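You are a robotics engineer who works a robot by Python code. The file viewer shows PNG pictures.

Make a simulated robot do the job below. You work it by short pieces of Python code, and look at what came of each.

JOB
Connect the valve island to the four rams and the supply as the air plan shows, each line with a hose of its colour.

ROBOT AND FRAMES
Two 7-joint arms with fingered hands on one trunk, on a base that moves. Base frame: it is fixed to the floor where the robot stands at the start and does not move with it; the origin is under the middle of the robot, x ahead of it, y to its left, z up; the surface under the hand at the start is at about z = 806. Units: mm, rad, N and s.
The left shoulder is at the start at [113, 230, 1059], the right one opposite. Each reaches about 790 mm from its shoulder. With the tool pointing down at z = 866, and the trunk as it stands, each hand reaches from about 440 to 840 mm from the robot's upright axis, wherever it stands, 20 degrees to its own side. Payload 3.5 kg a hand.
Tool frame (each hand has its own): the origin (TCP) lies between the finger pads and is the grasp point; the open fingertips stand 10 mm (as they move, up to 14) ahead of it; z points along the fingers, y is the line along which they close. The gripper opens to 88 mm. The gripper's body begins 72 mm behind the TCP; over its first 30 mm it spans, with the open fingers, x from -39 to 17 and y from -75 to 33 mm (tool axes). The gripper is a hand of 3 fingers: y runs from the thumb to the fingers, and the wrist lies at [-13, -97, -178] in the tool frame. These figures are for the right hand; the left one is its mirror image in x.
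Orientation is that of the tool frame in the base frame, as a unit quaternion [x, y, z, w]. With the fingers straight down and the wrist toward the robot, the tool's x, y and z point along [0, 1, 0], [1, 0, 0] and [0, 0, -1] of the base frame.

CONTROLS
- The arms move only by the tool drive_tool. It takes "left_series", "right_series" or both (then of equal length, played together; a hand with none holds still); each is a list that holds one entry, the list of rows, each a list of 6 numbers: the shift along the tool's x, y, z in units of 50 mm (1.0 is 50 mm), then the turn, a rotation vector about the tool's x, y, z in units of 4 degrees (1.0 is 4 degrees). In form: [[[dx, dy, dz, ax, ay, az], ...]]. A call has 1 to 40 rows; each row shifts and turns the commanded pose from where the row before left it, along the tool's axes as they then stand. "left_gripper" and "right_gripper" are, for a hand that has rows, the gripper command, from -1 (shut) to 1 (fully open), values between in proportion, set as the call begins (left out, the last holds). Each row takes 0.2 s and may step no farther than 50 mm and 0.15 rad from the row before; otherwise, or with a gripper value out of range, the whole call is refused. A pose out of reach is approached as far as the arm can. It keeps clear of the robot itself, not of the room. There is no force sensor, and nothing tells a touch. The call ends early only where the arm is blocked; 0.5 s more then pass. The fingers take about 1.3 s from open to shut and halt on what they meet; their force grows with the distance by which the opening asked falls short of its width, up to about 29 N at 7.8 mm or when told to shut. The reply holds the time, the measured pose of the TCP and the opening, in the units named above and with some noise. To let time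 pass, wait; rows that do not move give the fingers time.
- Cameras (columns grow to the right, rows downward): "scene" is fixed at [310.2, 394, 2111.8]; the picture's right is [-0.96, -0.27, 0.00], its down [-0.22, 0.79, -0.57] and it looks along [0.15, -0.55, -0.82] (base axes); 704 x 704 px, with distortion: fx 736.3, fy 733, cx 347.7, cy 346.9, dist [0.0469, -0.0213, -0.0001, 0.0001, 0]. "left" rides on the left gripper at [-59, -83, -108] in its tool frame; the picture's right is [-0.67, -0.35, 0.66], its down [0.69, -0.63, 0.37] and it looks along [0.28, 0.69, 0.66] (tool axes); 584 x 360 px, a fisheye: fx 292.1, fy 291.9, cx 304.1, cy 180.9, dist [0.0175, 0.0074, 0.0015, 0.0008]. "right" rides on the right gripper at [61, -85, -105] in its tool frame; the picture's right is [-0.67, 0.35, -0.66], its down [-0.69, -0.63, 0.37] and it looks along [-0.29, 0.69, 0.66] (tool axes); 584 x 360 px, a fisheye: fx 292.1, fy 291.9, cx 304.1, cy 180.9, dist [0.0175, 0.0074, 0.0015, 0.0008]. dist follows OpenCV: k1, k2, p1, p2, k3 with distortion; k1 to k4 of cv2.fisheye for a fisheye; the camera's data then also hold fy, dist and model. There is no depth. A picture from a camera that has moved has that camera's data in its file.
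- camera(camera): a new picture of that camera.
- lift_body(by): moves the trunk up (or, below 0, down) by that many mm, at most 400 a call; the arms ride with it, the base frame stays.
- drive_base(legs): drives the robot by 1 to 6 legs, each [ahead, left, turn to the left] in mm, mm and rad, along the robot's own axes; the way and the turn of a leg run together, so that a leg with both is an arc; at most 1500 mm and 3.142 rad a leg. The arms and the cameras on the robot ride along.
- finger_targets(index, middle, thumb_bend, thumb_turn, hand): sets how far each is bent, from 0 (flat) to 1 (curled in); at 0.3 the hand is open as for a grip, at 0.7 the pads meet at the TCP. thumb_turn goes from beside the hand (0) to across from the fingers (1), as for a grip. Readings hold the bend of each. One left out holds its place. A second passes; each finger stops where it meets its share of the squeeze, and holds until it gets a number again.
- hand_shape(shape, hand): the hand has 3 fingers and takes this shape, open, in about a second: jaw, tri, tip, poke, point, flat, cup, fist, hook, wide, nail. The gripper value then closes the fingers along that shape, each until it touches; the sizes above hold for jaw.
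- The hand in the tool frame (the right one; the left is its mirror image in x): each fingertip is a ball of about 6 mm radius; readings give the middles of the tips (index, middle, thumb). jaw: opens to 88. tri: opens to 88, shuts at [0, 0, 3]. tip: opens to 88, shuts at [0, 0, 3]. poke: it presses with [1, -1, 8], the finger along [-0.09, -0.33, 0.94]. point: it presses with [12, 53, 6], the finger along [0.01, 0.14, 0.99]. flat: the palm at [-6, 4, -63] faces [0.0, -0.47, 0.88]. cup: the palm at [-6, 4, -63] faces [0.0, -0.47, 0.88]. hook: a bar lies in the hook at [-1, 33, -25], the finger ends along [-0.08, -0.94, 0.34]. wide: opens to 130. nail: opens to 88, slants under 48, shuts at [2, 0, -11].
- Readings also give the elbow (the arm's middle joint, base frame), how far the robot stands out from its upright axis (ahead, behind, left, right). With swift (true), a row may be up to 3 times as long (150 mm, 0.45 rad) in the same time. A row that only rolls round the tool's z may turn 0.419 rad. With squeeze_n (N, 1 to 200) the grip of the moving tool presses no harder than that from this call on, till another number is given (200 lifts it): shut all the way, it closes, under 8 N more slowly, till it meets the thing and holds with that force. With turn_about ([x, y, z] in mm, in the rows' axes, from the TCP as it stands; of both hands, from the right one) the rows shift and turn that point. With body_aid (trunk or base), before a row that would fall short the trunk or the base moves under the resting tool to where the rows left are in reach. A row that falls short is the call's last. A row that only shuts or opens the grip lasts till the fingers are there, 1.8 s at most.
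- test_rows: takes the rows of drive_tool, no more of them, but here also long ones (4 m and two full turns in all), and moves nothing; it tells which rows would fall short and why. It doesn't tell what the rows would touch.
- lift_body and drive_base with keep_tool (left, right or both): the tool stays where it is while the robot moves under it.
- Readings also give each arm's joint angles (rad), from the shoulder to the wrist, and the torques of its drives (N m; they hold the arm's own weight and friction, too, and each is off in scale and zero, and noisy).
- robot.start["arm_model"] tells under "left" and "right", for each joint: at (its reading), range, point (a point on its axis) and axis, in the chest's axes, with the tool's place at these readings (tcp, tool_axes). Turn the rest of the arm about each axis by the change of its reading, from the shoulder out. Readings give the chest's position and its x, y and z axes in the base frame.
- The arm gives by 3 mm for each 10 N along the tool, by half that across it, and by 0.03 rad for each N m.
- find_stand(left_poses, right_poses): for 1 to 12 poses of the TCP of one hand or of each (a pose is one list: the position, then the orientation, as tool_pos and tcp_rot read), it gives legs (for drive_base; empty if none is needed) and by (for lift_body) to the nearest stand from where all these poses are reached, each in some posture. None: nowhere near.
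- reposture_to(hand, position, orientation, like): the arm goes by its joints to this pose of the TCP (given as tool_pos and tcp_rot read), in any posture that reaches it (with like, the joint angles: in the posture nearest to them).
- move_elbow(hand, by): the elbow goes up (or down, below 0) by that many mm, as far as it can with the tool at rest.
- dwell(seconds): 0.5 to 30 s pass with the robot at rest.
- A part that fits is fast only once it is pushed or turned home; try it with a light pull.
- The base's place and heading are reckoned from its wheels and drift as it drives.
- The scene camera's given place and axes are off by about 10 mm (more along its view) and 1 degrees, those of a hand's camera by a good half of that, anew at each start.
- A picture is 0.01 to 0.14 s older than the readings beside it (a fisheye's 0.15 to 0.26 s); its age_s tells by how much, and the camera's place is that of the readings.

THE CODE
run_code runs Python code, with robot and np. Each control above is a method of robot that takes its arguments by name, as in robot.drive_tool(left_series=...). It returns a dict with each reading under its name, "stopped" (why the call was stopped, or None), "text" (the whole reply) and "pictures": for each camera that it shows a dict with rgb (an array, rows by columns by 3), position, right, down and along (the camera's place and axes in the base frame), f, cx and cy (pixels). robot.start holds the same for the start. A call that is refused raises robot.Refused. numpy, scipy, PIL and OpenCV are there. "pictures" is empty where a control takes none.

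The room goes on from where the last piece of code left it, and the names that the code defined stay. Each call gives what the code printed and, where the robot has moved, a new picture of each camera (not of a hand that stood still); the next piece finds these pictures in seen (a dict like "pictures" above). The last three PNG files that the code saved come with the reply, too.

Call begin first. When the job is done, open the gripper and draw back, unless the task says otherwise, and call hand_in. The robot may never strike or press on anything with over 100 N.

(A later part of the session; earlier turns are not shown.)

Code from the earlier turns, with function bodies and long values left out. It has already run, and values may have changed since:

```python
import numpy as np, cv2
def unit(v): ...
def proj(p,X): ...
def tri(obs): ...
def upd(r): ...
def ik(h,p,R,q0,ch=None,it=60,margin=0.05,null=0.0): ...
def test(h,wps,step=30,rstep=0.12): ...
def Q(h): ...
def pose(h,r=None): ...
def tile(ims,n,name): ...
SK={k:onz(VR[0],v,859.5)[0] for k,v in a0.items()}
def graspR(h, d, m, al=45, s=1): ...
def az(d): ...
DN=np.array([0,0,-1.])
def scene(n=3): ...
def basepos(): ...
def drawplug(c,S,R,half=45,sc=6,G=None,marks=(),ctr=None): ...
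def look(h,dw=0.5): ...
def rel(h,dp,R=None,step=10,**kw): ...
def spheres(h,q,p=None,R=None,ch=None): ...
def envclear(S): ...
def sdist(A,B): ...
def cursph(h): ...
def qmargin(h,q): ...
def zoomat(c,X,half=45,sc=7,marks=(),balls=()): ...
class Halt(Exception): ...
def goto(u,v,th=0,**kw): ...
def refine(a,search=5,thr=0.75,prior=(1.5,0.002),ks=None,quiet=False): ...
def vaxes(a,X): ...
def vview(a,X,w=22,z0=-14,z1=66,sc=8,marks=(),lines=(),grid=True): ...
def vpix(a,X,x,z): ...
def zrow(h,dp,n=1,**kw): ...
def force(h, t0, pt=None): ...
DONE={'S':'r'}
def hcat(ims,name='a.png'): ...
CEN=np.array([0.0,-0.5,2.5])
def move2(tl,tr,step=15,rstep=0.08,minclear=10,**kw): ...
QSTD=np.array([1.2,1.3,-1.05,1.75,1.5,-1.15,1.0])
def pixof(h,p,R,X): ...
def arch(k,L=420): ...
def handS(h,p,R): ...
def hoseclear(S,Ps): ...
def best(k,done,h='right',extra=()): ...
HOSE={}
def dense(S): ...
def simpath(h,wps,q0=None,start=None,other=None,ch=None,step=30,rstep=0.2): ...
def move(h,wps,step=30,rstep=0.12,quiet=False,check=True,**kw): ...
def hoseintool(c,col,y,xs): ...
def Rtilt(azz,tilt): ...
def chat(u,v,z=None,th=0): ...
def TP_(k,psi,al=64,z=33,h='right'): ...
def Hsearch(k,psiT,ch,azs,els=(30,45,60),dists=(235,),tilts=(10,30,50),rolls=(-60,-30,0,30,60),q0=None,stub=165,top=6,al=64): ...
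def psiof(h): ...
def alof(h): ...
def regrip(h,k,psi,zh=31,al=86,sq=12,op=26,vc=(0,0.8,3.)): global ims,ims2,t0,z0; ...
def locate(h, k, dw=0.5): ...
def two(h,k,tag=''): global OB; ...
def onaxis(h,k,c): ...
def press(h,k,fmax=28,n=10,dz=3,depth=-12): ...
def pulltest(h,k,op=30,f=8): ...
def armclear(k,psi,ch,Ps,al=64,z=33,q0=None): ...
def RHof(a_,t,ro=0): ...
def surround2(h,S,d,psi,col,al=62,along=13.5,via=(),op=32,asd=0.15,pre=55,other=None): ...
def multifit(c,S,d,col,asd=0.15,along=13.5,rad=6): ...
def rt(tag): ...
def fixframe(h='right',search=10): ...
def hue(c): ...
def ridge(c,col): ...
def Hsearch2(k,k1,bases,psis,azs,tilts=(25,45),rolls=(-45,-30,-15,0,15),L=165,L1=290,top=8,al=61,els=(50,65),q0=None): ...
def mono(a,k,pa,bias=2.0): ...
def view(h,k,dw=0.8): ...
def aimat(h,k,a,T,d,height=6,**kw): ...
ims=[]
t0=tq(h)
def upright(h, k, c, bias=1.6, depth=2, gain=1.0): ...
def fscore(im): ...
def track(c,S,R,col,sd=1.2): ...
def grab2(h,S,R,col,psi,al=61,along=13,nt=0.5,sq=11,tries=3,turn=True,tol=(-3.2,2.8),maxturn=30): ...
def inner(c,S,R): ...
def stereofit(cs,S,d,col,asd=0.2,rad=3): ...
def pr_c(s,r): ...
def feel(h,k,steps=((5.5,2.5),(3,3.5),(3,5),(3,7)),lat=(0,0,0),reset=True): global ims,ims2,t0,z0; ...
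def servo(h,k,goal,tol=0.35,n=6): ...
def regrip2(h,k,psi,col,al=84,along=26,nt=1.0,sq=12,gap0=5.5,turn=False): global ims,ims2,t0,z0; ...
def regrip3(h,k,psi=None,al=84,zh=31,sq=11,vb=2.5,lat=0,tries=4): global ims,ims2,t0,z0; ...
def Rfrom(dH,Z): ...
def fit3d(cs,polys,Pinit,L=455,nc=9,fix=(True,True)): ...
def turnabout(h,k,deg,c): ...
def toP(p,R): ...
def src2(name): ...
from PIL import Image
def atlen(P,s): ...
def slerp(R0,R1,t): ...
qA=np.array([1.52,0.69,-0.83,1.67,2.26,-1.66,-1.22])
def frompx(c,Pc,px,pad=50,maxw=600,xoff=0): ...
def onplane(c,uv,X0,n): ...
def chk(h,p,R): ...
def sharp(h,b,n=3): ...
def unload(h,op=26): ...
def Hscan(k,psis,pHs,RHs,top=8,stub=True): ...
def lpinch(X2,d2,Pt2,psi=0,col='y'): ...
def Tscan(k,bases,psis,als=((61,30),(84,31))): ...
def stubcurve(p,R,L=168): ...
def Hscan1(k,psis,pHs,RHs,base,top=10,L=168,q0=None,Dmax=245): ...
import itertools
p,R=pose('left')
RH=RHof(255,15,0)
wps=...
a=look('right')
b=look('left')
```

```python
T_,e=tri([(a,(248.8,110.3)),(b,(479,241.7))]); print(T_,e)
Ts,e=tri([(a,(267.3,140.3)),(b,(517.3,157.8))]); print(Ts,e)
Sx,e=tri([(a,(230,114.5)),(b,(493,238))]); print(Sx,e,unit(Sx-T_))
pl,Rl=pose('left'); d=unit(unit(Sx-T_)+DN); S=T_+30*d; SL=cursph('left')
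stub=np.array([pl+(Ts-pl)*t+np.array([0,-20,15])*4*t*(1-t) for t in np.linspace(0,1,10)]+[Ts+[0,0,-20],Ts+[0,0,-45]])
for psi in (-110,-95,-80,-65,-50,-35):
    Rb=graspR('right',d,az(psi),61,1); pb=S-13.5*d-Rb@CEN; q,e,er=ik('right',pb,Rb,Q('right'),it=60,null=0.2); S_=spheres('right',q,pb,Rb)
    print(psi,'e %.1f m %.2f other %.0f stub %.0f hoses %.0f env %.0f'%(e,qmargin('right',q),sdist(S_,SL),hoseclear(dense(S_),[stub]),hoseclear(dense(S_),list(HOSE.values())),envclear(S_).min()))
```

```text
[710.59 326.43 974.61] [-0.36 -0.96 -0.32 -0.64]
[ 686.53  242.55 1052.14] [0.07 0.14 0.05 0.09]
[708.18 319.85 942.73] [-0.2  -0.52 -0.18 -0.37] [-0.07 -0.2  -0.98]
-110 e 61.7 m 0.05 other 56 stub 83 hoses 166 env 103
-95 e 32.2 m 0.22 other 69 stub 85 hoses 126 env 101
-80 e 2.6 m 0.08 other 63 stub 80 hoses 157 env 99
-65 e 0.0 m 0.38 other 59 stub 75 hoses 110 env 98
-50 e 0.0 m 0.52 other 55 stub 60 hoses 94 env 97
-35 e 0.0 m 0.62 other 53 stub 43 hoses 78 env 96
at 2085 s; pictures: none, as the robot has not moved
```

```python
sh=np.array([-15,-35,10.]); rel('left',sh,step=6); S=S+sh; HOSE['tmp']=stub+sh
h='right'; psi=-60; Rb=graspR(h,d,az(psi),61,1)
via=[(np.array([570,230,1080.]),graspR(h,DN,az(-45),61,1)),(np.array([610,320,1000.]),Rb)]
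print(simpath(h,via),test(h,via))
r=surround2(h,S,d,psi,'y',al=61,via=via,pre=50); del HOSE['tmp']
a=look(h,1.0); b=look('left',0.5)
S1,R1=stereofit([a],r[0],unit(r[1][:,2]+d),'y',asd=0.1,rad=2)
hcat([drawplug(a,S1,R1,half=50,sc=5),drawplug(b,S1,R1,half=40,sc=6)])
```

```text
left at [ 704.13  293.88 1201.5 ] err [-0.19 -0.59  1.  ] rot 0.0 w 0.3 margin 0.71
{'err': 0.0, 'margin': 0.39, 'env': 155.64, 'other': 47.87, 'hose': 71.25, 'q': array([ 1.93,  0.22, -1.52,  1.45,  1.61, -1.82,  1.52])} every row is in reach
right fingertips at the last pose, as now bent (base frame): [[602.0, -175.0, 992.0], [605.0, -187.0, 999.0], [552.0, -189.0, 1000.0]]
plug [691.13 286.92 959.19] [-0.08 -0.29 -0.95] n,y,along [-0.18 -2.27 -2.78] d tool [ 0.35 -0.14  0.93] rms 0.15 [89] roll 60 [77, 82, 80, 64, 79]
fit [692.17 286.33 957.98] [-0.13 -0.28 -0.95] rms 0.22 [89] roll 55 [(94, 0.0, 55), (93, -2.3, 0), (90, -6.7, 6), (87, 1.9, 49)]
at 2096 s; pictures: scene, right, left, a.png
```

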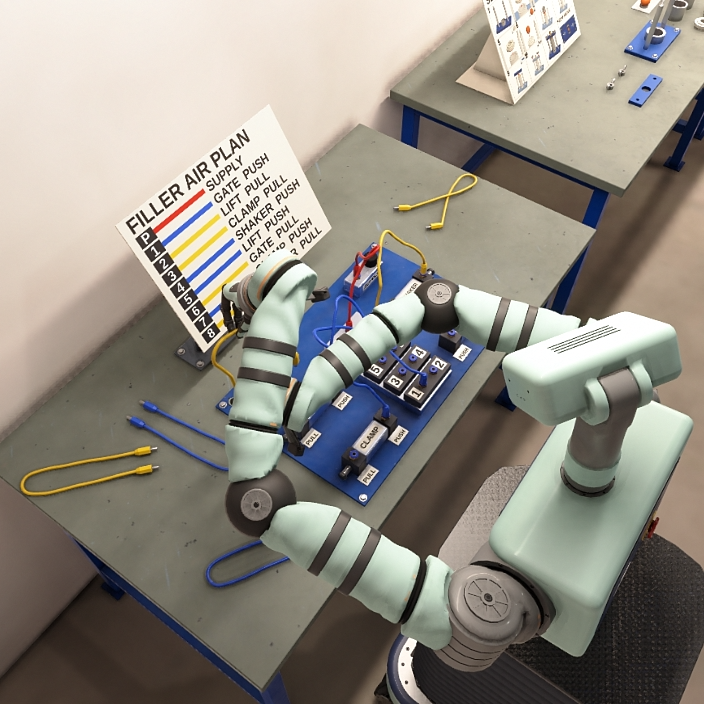

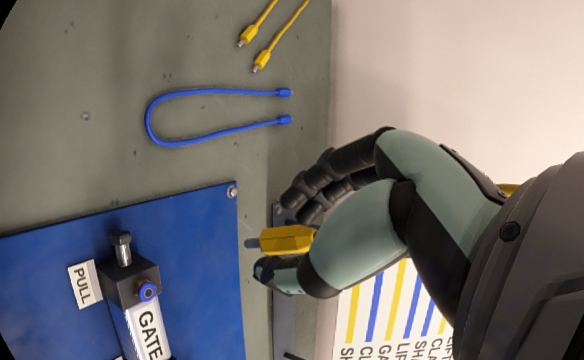

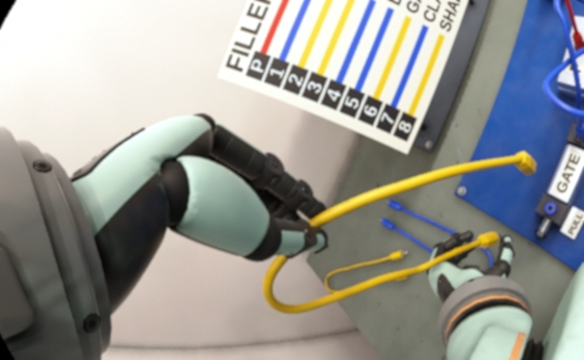

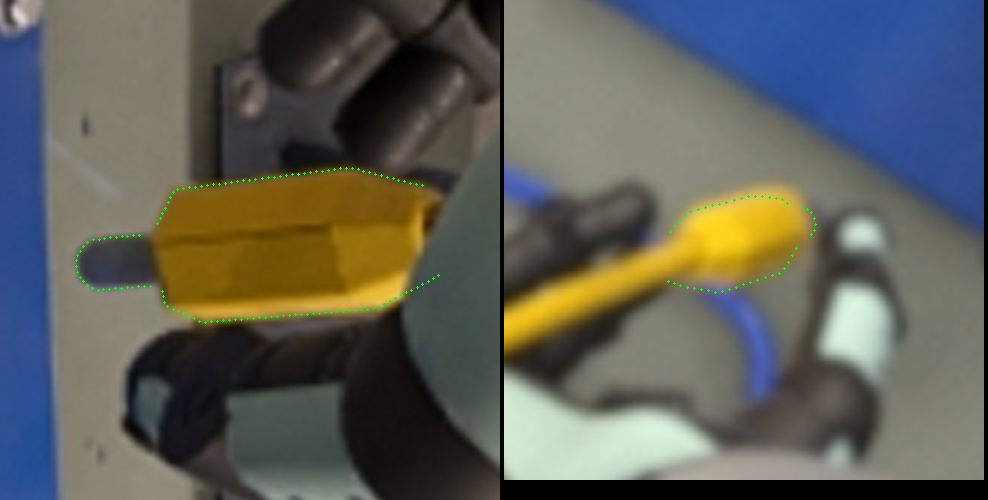

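```python
S1,R1=stereofit([a,b],S1,R1[:,2],'y',asd=0.1,rad=2)
try: c=grab2(h,S1,R1,'y',psi,nt=0.2,tol=(-1.8,2.5),tries=4)
except Halt as e: print('halt',e)
```

```text
fit [692.82 286.04 957.79] [-0.1  -0.29 -0.95] rms 0.30 [91, 40] roll 56 [(119, 0.0, 56), (95, 0.7, 33)]
turn -24
 n,y,along [ 0.2  -0.94 -0.03] rms 0.17 [128] d [0.5  0.   0.87] roll 34
closed [  8.6   7.5   3.8  -8.4   7.7   3.5  -0.8 -13.3   2.9] diff -0.2
firm [  8.6   7.5   3.8  -8.2   5.7   3.   -1.1 -12.7   2.7]
at 2104 s; pictures: scene, right, a.png
```

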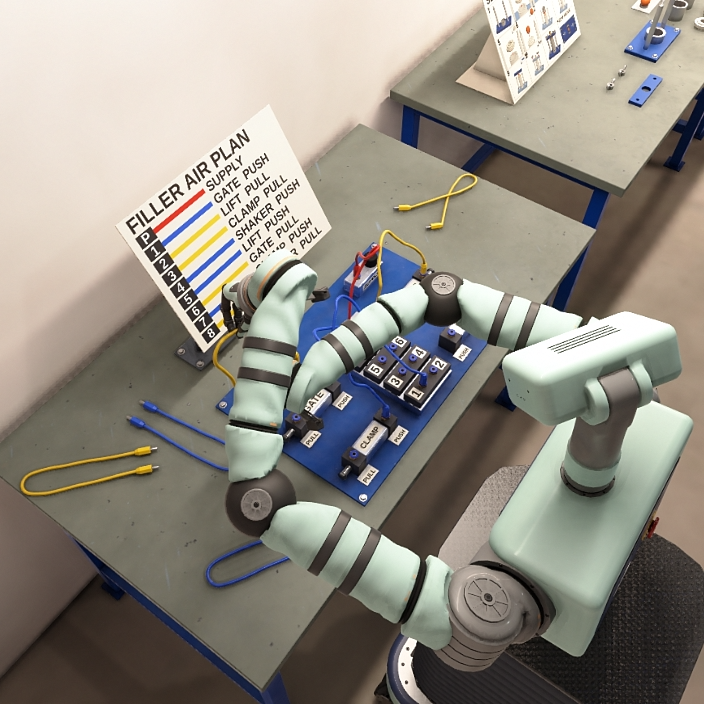

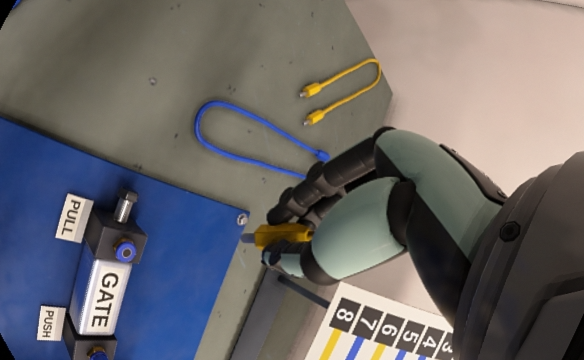

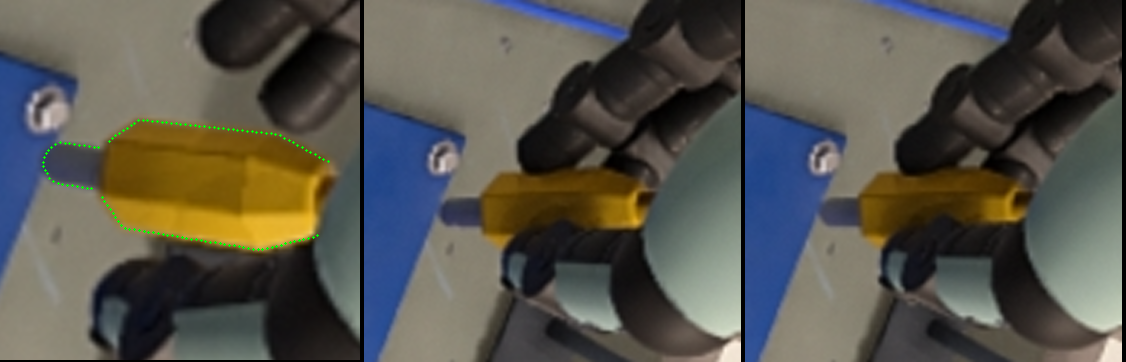

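```python
k='Gl'; psiT=-72; pT,RT=TP_(k,psiT,61,38); chk('right',pT,RT)
move2(((755,290,1160),RH),((678,260,950),TP_(k,-60,61,38)[1]),step=8,rstep=0.05)
move2(((760,255,1088),RH),(pT,RT),step=8,rstep=0.05)
a=view('right',k); b=view('left',k); print(a['tips'].ravel(),b['position']-SK[k])
hcat([vview(a,SK[k],z1=60,z0=-10,w=18,sc=10),zoomat(b,SK[k]+[0,0,15],40,8,marks=[SK[k]])]); print(vaxes(a,SK[k]),vaxes(b,SK[k]))
```

```text
[668.09 224.84 899.68] e 0.0 m 0.78 env 29 {'8': 151, 'P': 179, '1': 97, '7': 57}
move2 clear 44 96 [ 0.75 -2.49  1.7 ] [ 1.57 -0.59  0.1 ]
move2 clear 79 46 [-2.81  1.26 -0.3 ] [-1.13  0.36 -1.08]
[  6.6   7.4   4.2  -6.2   6.    3.9  -0.9 -12.3   2.8] [-19.16 -29.9  317.6 ]
(array([-0.55, -0.84, -0.  ]), array([ 0.84, -0.55,  0.  ])) (array([ 0.84, -0.54,  0.  ]), array([0.54, 0.84, 0.  ]))
at 2113 s; pictures: scene, right, left, a.png
```

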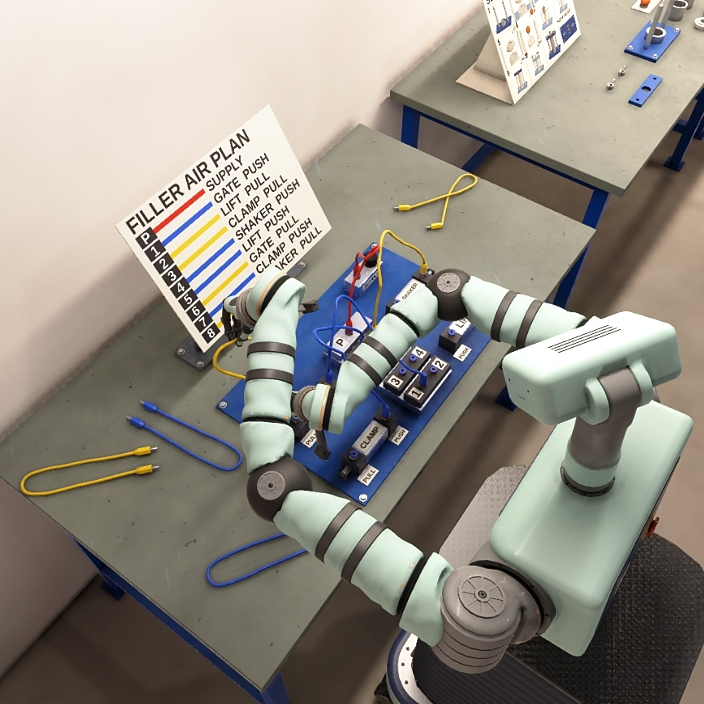

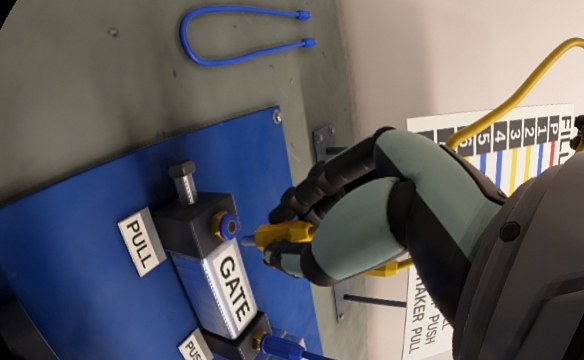

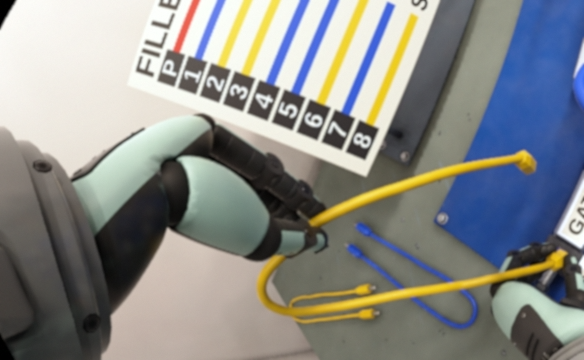

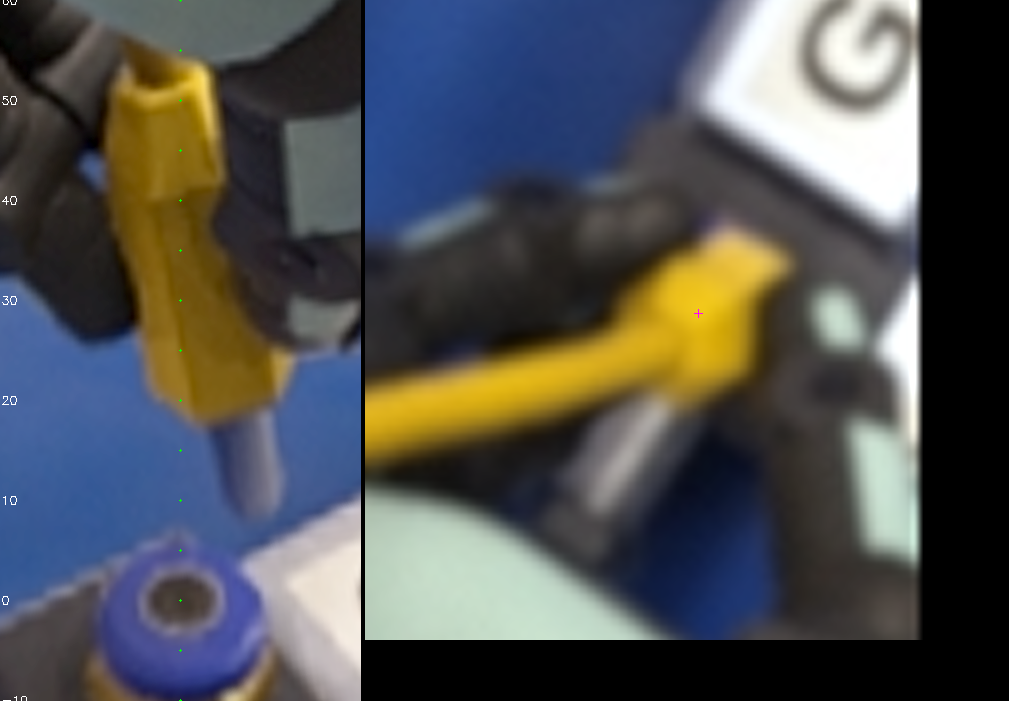

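```python
T,d=mono(a,k,(7.3,11.0,-1.5,52.5),bias=2.0); print(T-SK[k],d, (T-43.8*d)-SK[k])
def zpx(c,X,half,sc,px,xoff=0):
    u=proj(c,X)[0]; return np.array([int(u[0])-half+(px[0]-xoff)/sc-0.5+0.5/sc,int(u[1])-half+px[1]/sc-0.5+0.5/sc])
print(proj(b,SK[k]),zpx(b,SK[k]+[0,0,15],40,8,(698,313),365))
bl=look('left'); 
TL,e=tri([(a,vpix(a,SK[k],-1.5,52.5)),(b,proj(b,SK[k])[0]+(np.array([676,342])-[698,313])/8)]); print(TL-SK[k],e, b['position']-bl['position'])
```

```text
mono tip [-6.6  -4.94 10.31] d [-0.14 -0.16 -0.98] centre off plane 0.7
[-7.87 -4.   11.53] [-0.14 -0.16 -0.98] [-1.58  2.92 54.32]
[[555.84 259.06]] [555.19 257.69]
[-0.78  0.91 52.84] [-0.55  2.19 -3.44  1.15] [ 1.18 -3.65 -0.27]
at 2113 s; pictures: scene
```

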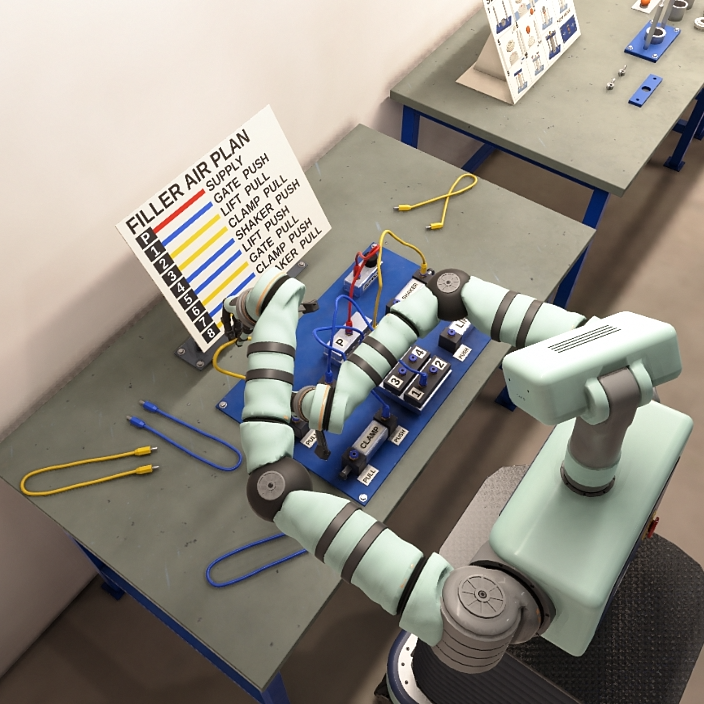

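```python
T,d=mono(a,k,(7.3,11.0,-1.5,52.5),bias=1.0)
aimat(h,k,a,T,d,6.5)
a=view('right',k); print(a['tips'].ravel())
hcat([vview(a,SK[k],z1=56,z0=-10,w=14,sc=12)]); print(vaxes(a,SK[k]),a['position']-SK[k])
```

```text
mono tip [-6.6  -4.94 10.31] d [-0.14 -0.16 -0.98] centre off plane 0.7
[  8.9   7.    3.5  -7.5   5.7   3.1  -0.9 -12.3   2.8]
(array([-0.46, -0.89, -0.  ]), array([ 0.89, -0.46,  0.  ])) [-123.36   63.55  106.2 ]
at 2115 s; pictures: scene, right, a.png
```

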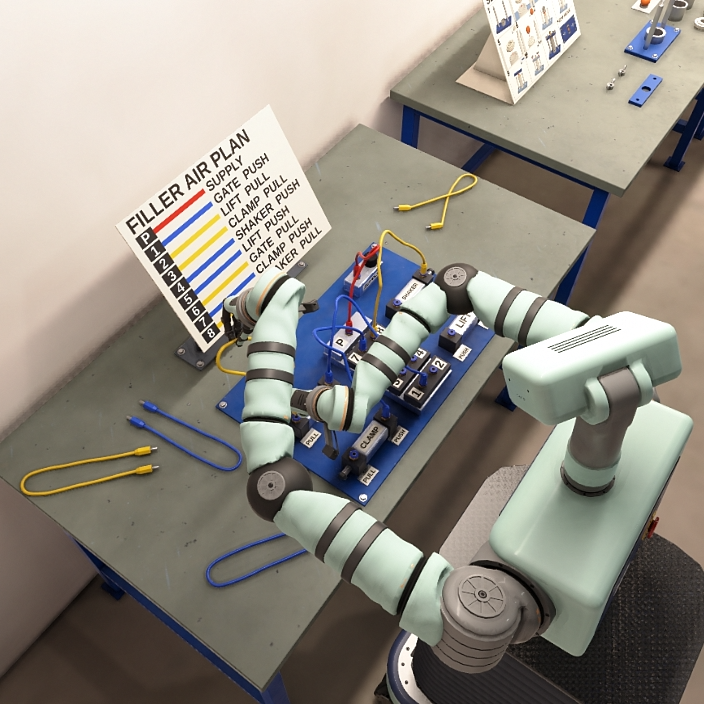

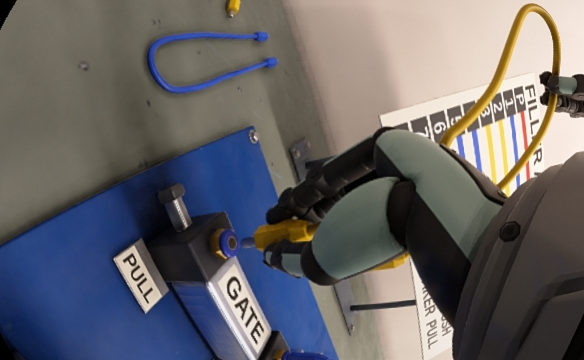

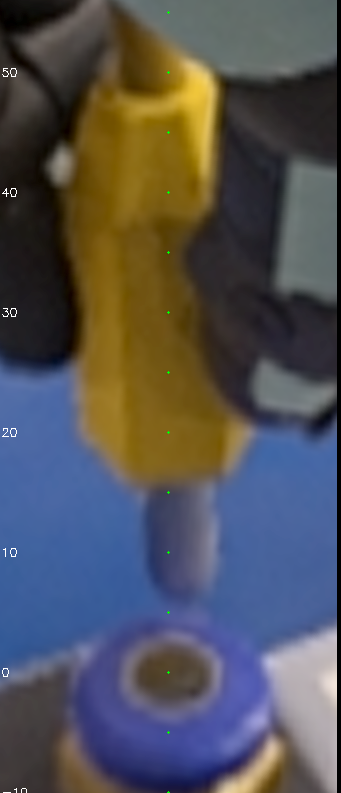

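```python
T,d=mono(a,k,(0.8,9.3,-1.3,50.1),bias=1.0); print(T-SK[k])
aimat(h,k,a,T,d,6.5); a=view(h,k); i0=vview(a,SK[k],z1=56,z0=-10,w=14,sc=10); hcat([i0],'b.png')
c,F=feel(h,k)
```

```text
mono tip [ 0.32 -1.23  5.89] d [-0.03 -0.04 -1.  ] centre off plane 0.5
[-0.4  -0.86  6.48]
dp [-1.26  0.81 -6.5 ] F [0.3 0.2 0.2] [  7.    5.7 -12.3]
dp [-0.35  0.94 -8.1 ] F [-0.2 -0.1  3. ] [  7.    4.8 -11.2]
dp [-1.11  0.98 -9.2 ] F [-1.  -0.   8.2] [  7.    4.8 -10.8]
at 2120 s; pictures: scene, right, b.png, a.png
```

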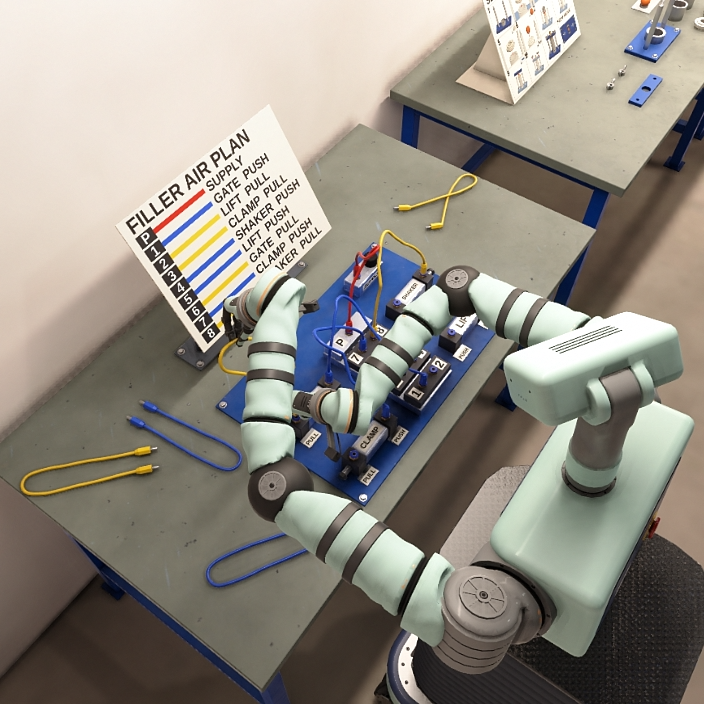

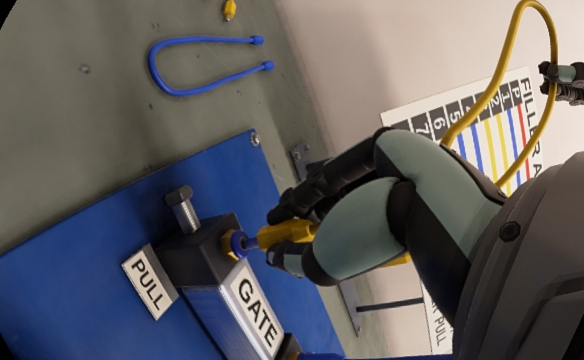

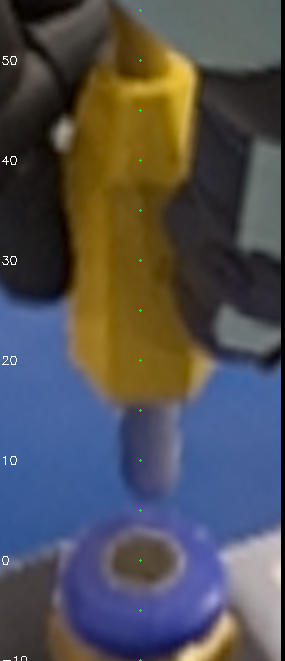

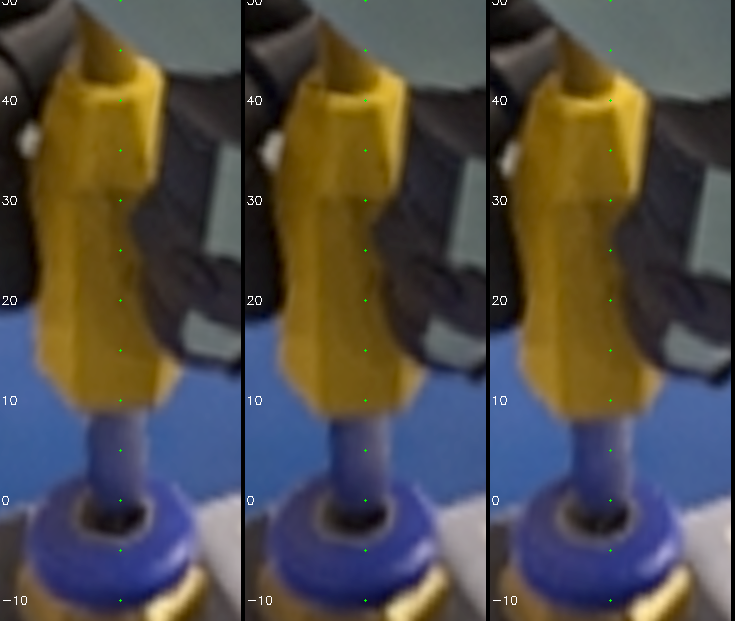

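```python
def retry(h,k,dv,de,up=7):
    c=view(h,k,0.5); e,v=vaxes(c,SK[k]); F=force(h,t0); g=c['fp']+dv*v+de*e+[0,0,5.5]
    zrow(h,[0,0,up+F[2]/1.9-1],3); c=servo(h,k,g); return c
c=retry(h,k,-2.0,-0.3); c,F=feel(h,k,steps=((5,2.5),(3,3.5),(3,5),(3,7)))
```

```text
servo 5 [ 0.03 -0.31 -0.1 ]
dp [-1.25  0.5  -5.  ] F [ 0.9  0.8 -0.6] [  5.7   4.8 -12.2]
dp [-1.57 -0.37 -8.5 ] F [0.5 1.  1.3] [  5.7   4.8 -12.2]
dp [ -0.38  -0.14 -11.  ] F [-0.4  0.6  4.7] [  5.7   4.8 -11.5]
dp [ -1.75   1.27 -13.1 ] F [1.  0.4 5.4] [  5.7   4.8 -11.2]
at 2132 s; pictures: scene, right, a.png
```

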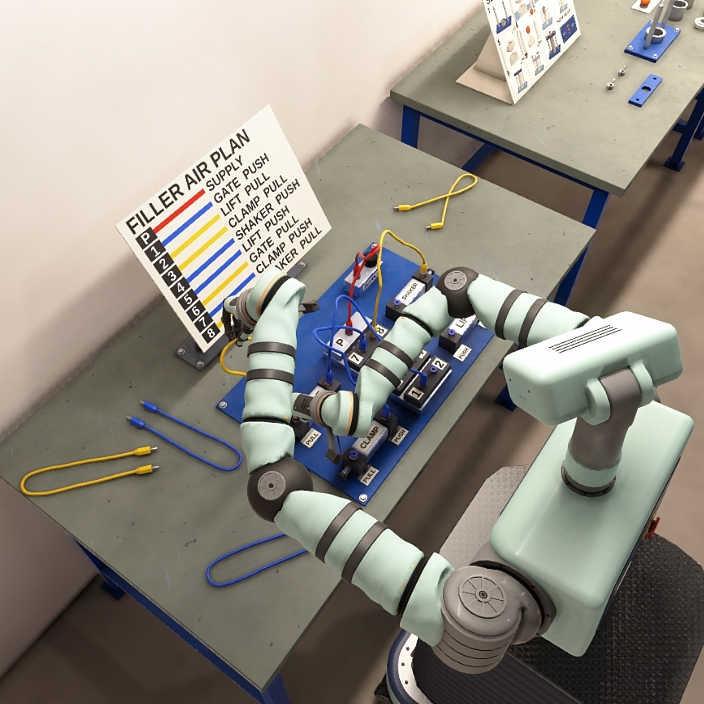

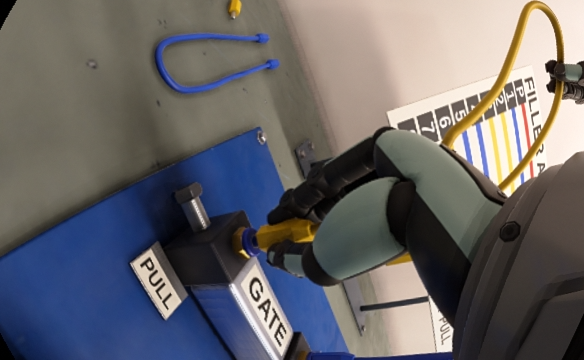

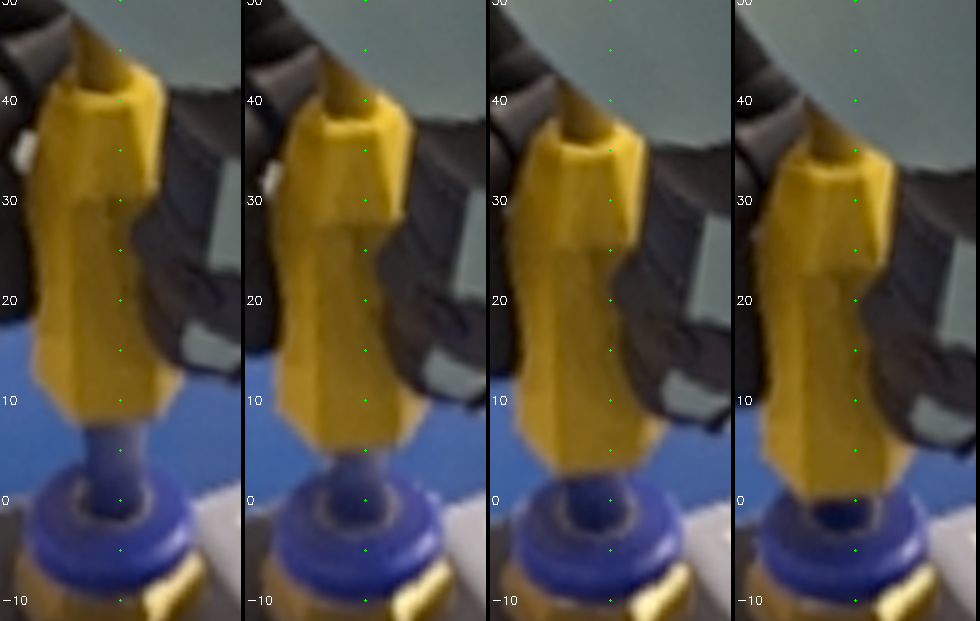

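```python
c,F=feel(h,k,steps=((2,7.5),(2,8),(2,8)),reset=False); i0=vview(c,SK[k],z1=48,w=16,sc=8)
c=unload(h); SL=cursph('left')
for ps,al in [(-72,84),(-80,84),(-85,84)]:
    p_,R_=TP_(k,ps,al,31); q=ik('right',p_,R_,Q('right'),it=40,null=0.1)[0]; S_=spheres('right',q,p_,R_)
    print(ps,al,'m %.2f other %.0f'%(qmargin('right',q),sdist(S_,SL)),{kk:round(hoseclear(dense(S_),[v])) for kk,v in HOSE.items()})
hcat([i0,vview(c,SK[k],z1=48,w=16,sc=8)])
```

```text
dp [ -1.45   0.74 -14.5 ] F [1.  0.4 8.2] [  5.7   4.8 -11.2]
-72 84 m 0.93 other 52 {'8': 118, 'P': 155, '1': 83, '7': 13}
-80 84 m 0.93 other 55 {'8': 123, 'P': 156, '1': 90, '7': 23}
-85 84 m 0.91 other 57 {'8': 126, 'P': 158, '1': 95, '7': 27}
at 2137 s; pictures: scene, right, a.png
```

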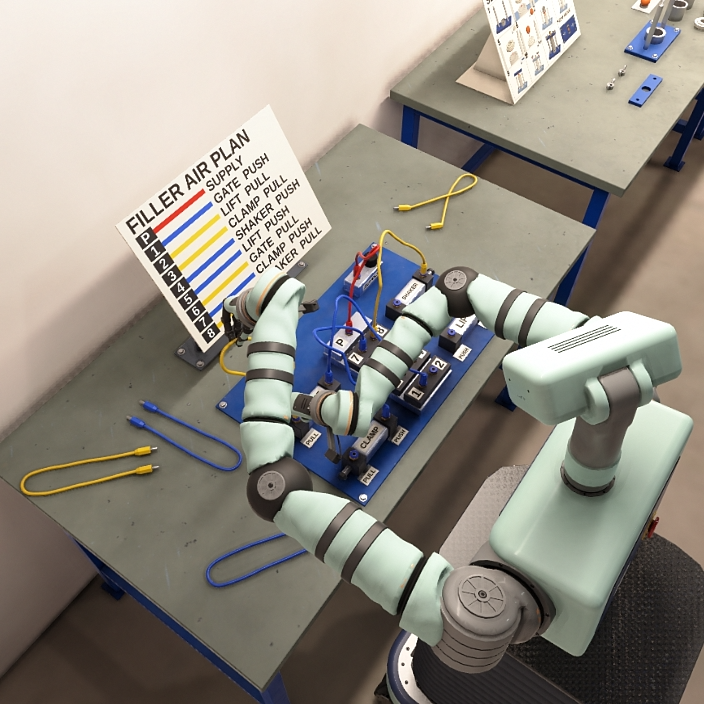

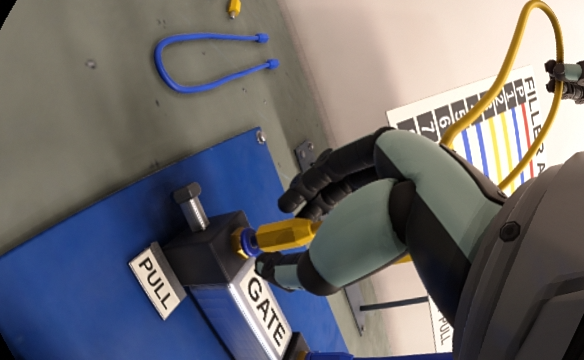

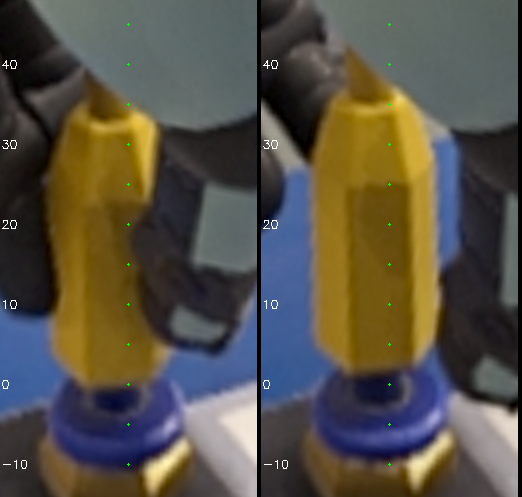

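```python
rel('left',[0,0,-14],step=5)
c,F=regrip3(h,k,-78,al=84,zh=31,sq=12,vb=1.5,lat=-1.2); tile(ims,len(ims),'a.png')
```

```text
left at [ 758.97  256.07 1074.2 ] err [1.45 2.14 0.9 ] rot 0.2 w 0.3 margin 0.84
shut dp [-0.1   0.28  1.  ] F [-0.5  1.9  0.8] [  8.2   4.7   2.8  -7.4   8.    3.6   1.  -10.2   3. ]
at 2148 s; pictures: scene, right, left, a.png
```

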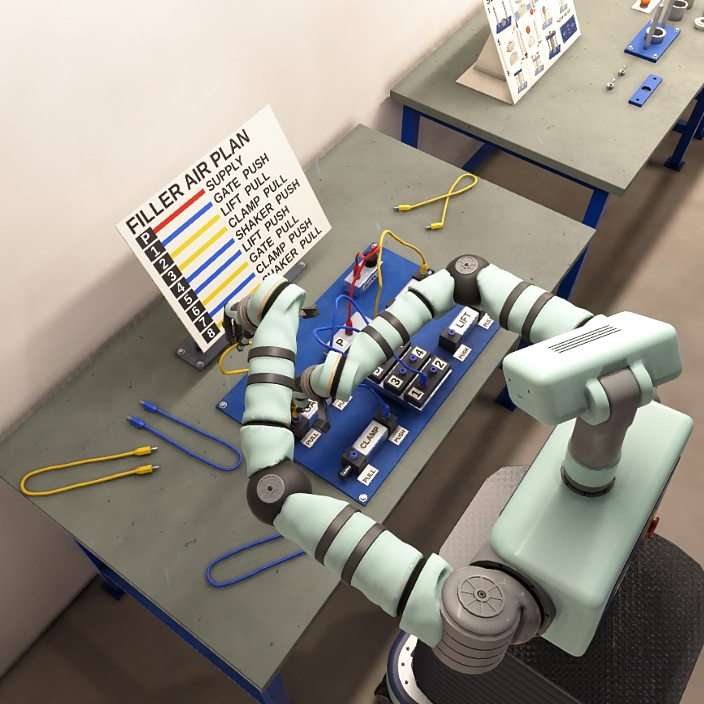

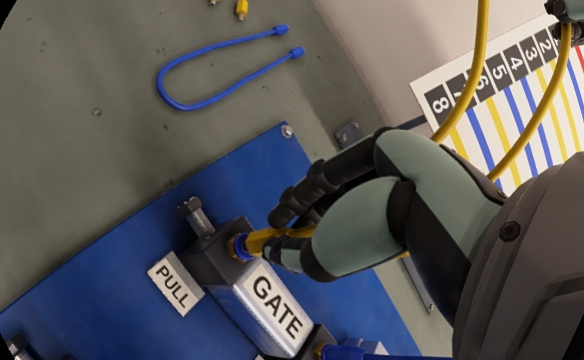

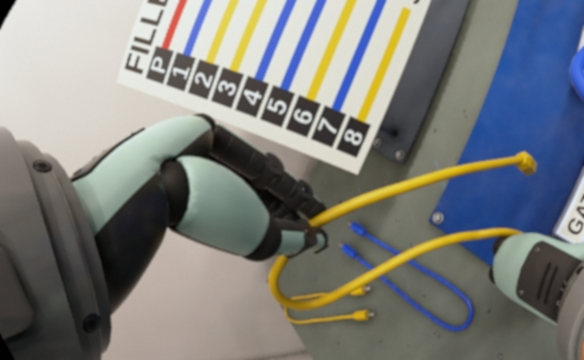

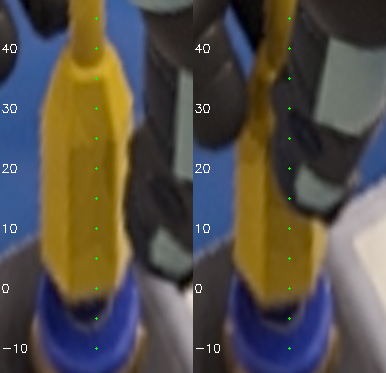

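```python
c,F=press(h,k,fmax=21); hcat(ims[-2:])
```

```text
press ['0.2/8N(-1,1)', '-0.2/14N(0,1)', '-0.4/18N(-2,0)', '-2.2/22N(-3,2)']
pressed dp [-1.69  1.4  -2.3 ] F [-3.1  1.6 21.6] [ 7.   2.4  2.2 -8.8  7.8  3.9  1.1 -8.6  2. ]
at 2153 s; pictures: scene, right, a.png
```

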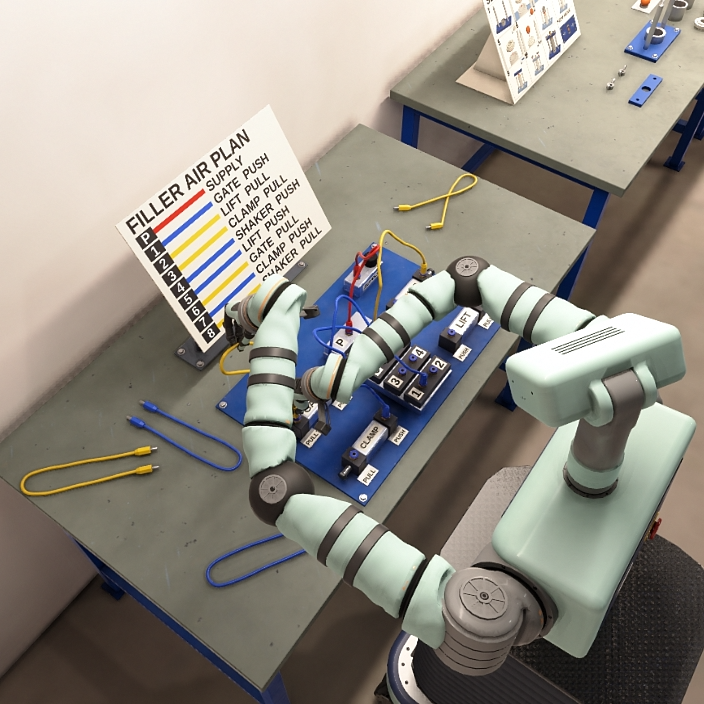

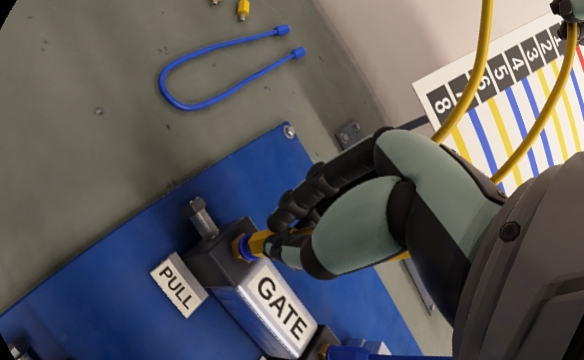

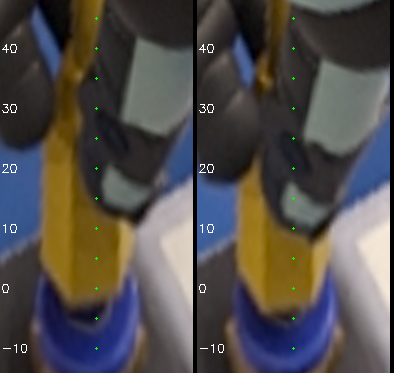

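```python
c=unload(h); hcat([vview(c,SK[k],z1=48,z0=-16,w=16,sc=10)]); print(c['fp']-SK[k],vaxes(c,SK[k]))
c2=refine(look(h),ks=[x for x in SK if x!=k and x not in DONE])
```

```text
[ 2.53  1.31 33.59] (array([-0.47, -0.88, -0.  ]), array([ 0.88, -0.47,  0.  ]))
right refine [] [0. 0. 0.] None
at 2156 s; pictures: scene, right, a.png
```

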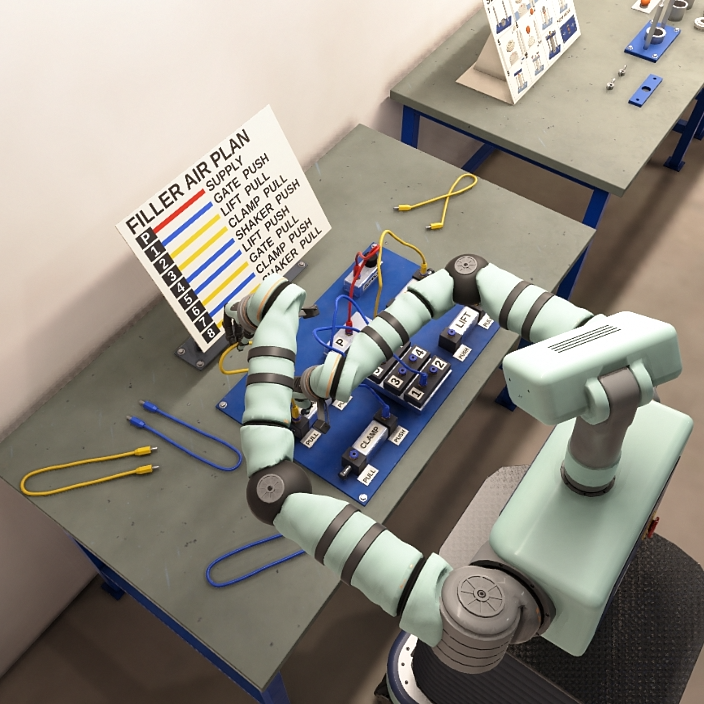

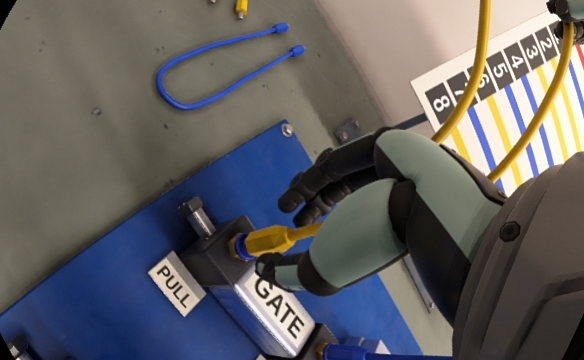

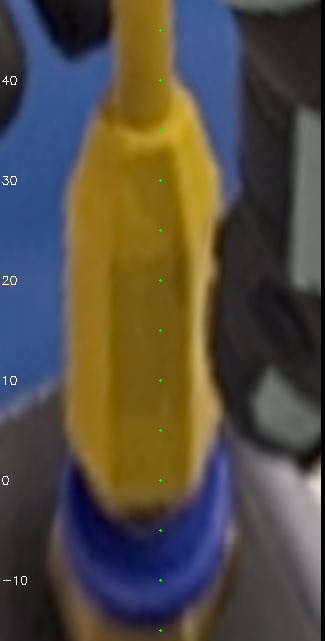

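```python
c,F=regrip3(h,k,-78,al=84,zh=30.5,sq=12,vb=2.5,lat=-0.2); tile(ims,len(ims),'a.png')
```

```text
shut dp [0.57 1.06 0.9 ] F [ 1.  -0.   2.3] [  8.1   7.3   3.1  -8.3   5.    3.2   0.  -11.1   1.6]
at 2164 s; pictures: scene, right, a.png
```

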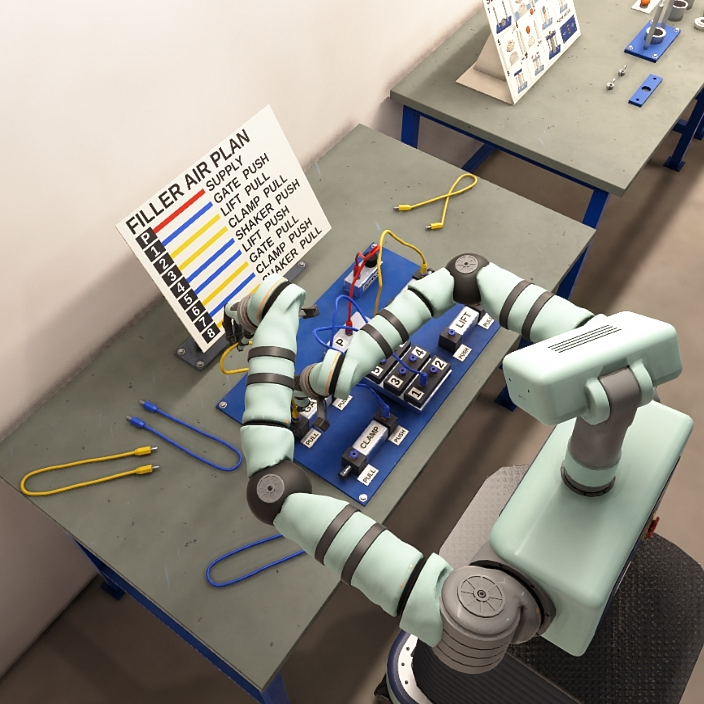

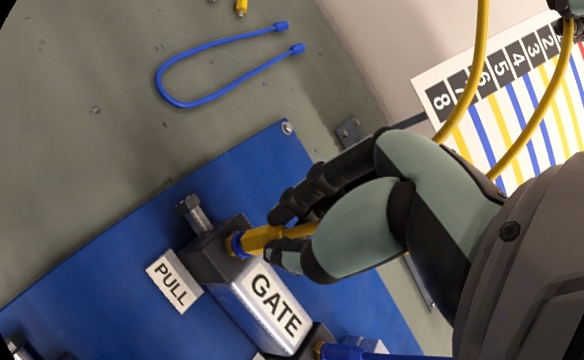

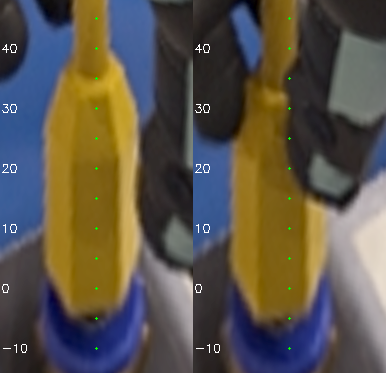

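```python
c,F=press(h,k,fmax=22); hcat(ims[-2:])
```

```text
press ['0.9/8N(1,-0)', '0.4/12N(-1,-0)', '-0.8/18N(-0,-1)', '-5.7/15N(-1,1)', '-5.0/21N(-0,1)', '-6.9/27N(0,-1)']
pressed dp [-0.36  0.4  -6.9 ] F [ 0.2 -0.7 27.2] [  7.2   5.7   4.1  -8.5   3.7   3.1  -2.2 -10.7   2.2]
at 2172 s; pictures: scene, right, a.png
```

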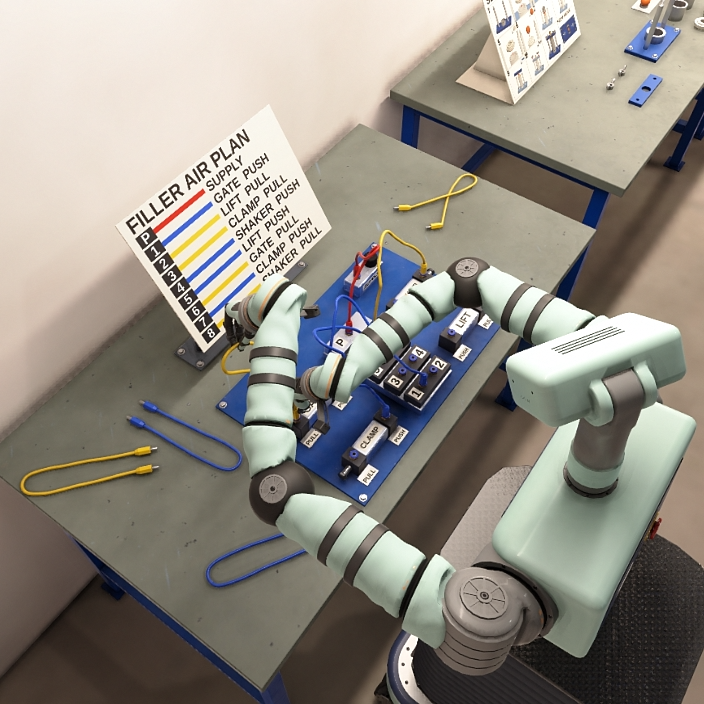

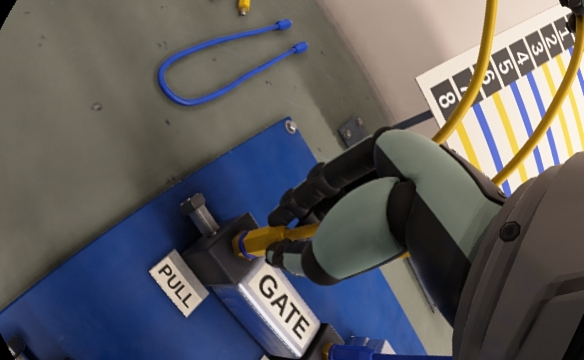

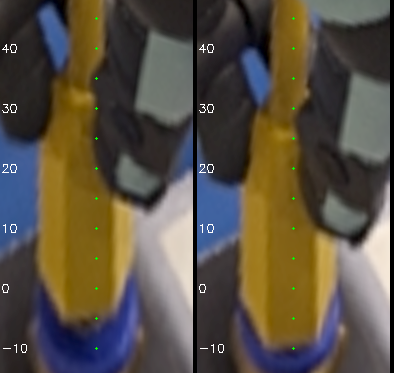

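```python
c,F=pulltest(h,k,f=6)
p,R=pose(h); m=az(-78); RL=graspR(h,DN,az(-60),48,1)
move(h,[(p+[0,0,8]-22*m,R),(SK[k]+[-25,45,40],slerp(R,RL,0.7)),(SK[k]+[-45,40,30],RL)],step=8)
c=locate(h,k,0.8); print(c['position']-SK[k]); hcat([ims[-2],vview(c,SK[k],z1=40,z0=-16,w=13,sc=11)])
```

```text
pull ['-0.9N', '3.5/-1.7N', '5.1/-3.5N', '7.9/-5.2N']
pull dp [-0.68  1.56  4.4 ] F [-1.5 -0.1 -4. ] [ 7.8  1.3  2.7 -8.5 -4.5  1.  -2.1 -5.3  2.9]
open dp [ 0.44 -0.05  4.  ] F [0.5 0.2 0.5] [  7.5  20.8   3.4  -7.   19.8   3.3  -0.6 -21.2   2.2]
right at [623.35 264.94 890.5 ] err [0.36 1.4  1.01] rot 0.5 w 31.0 margin 0.63
[-179.52  103.15   80.23]
at 2185 s; pictures: scene, right, a.png
```

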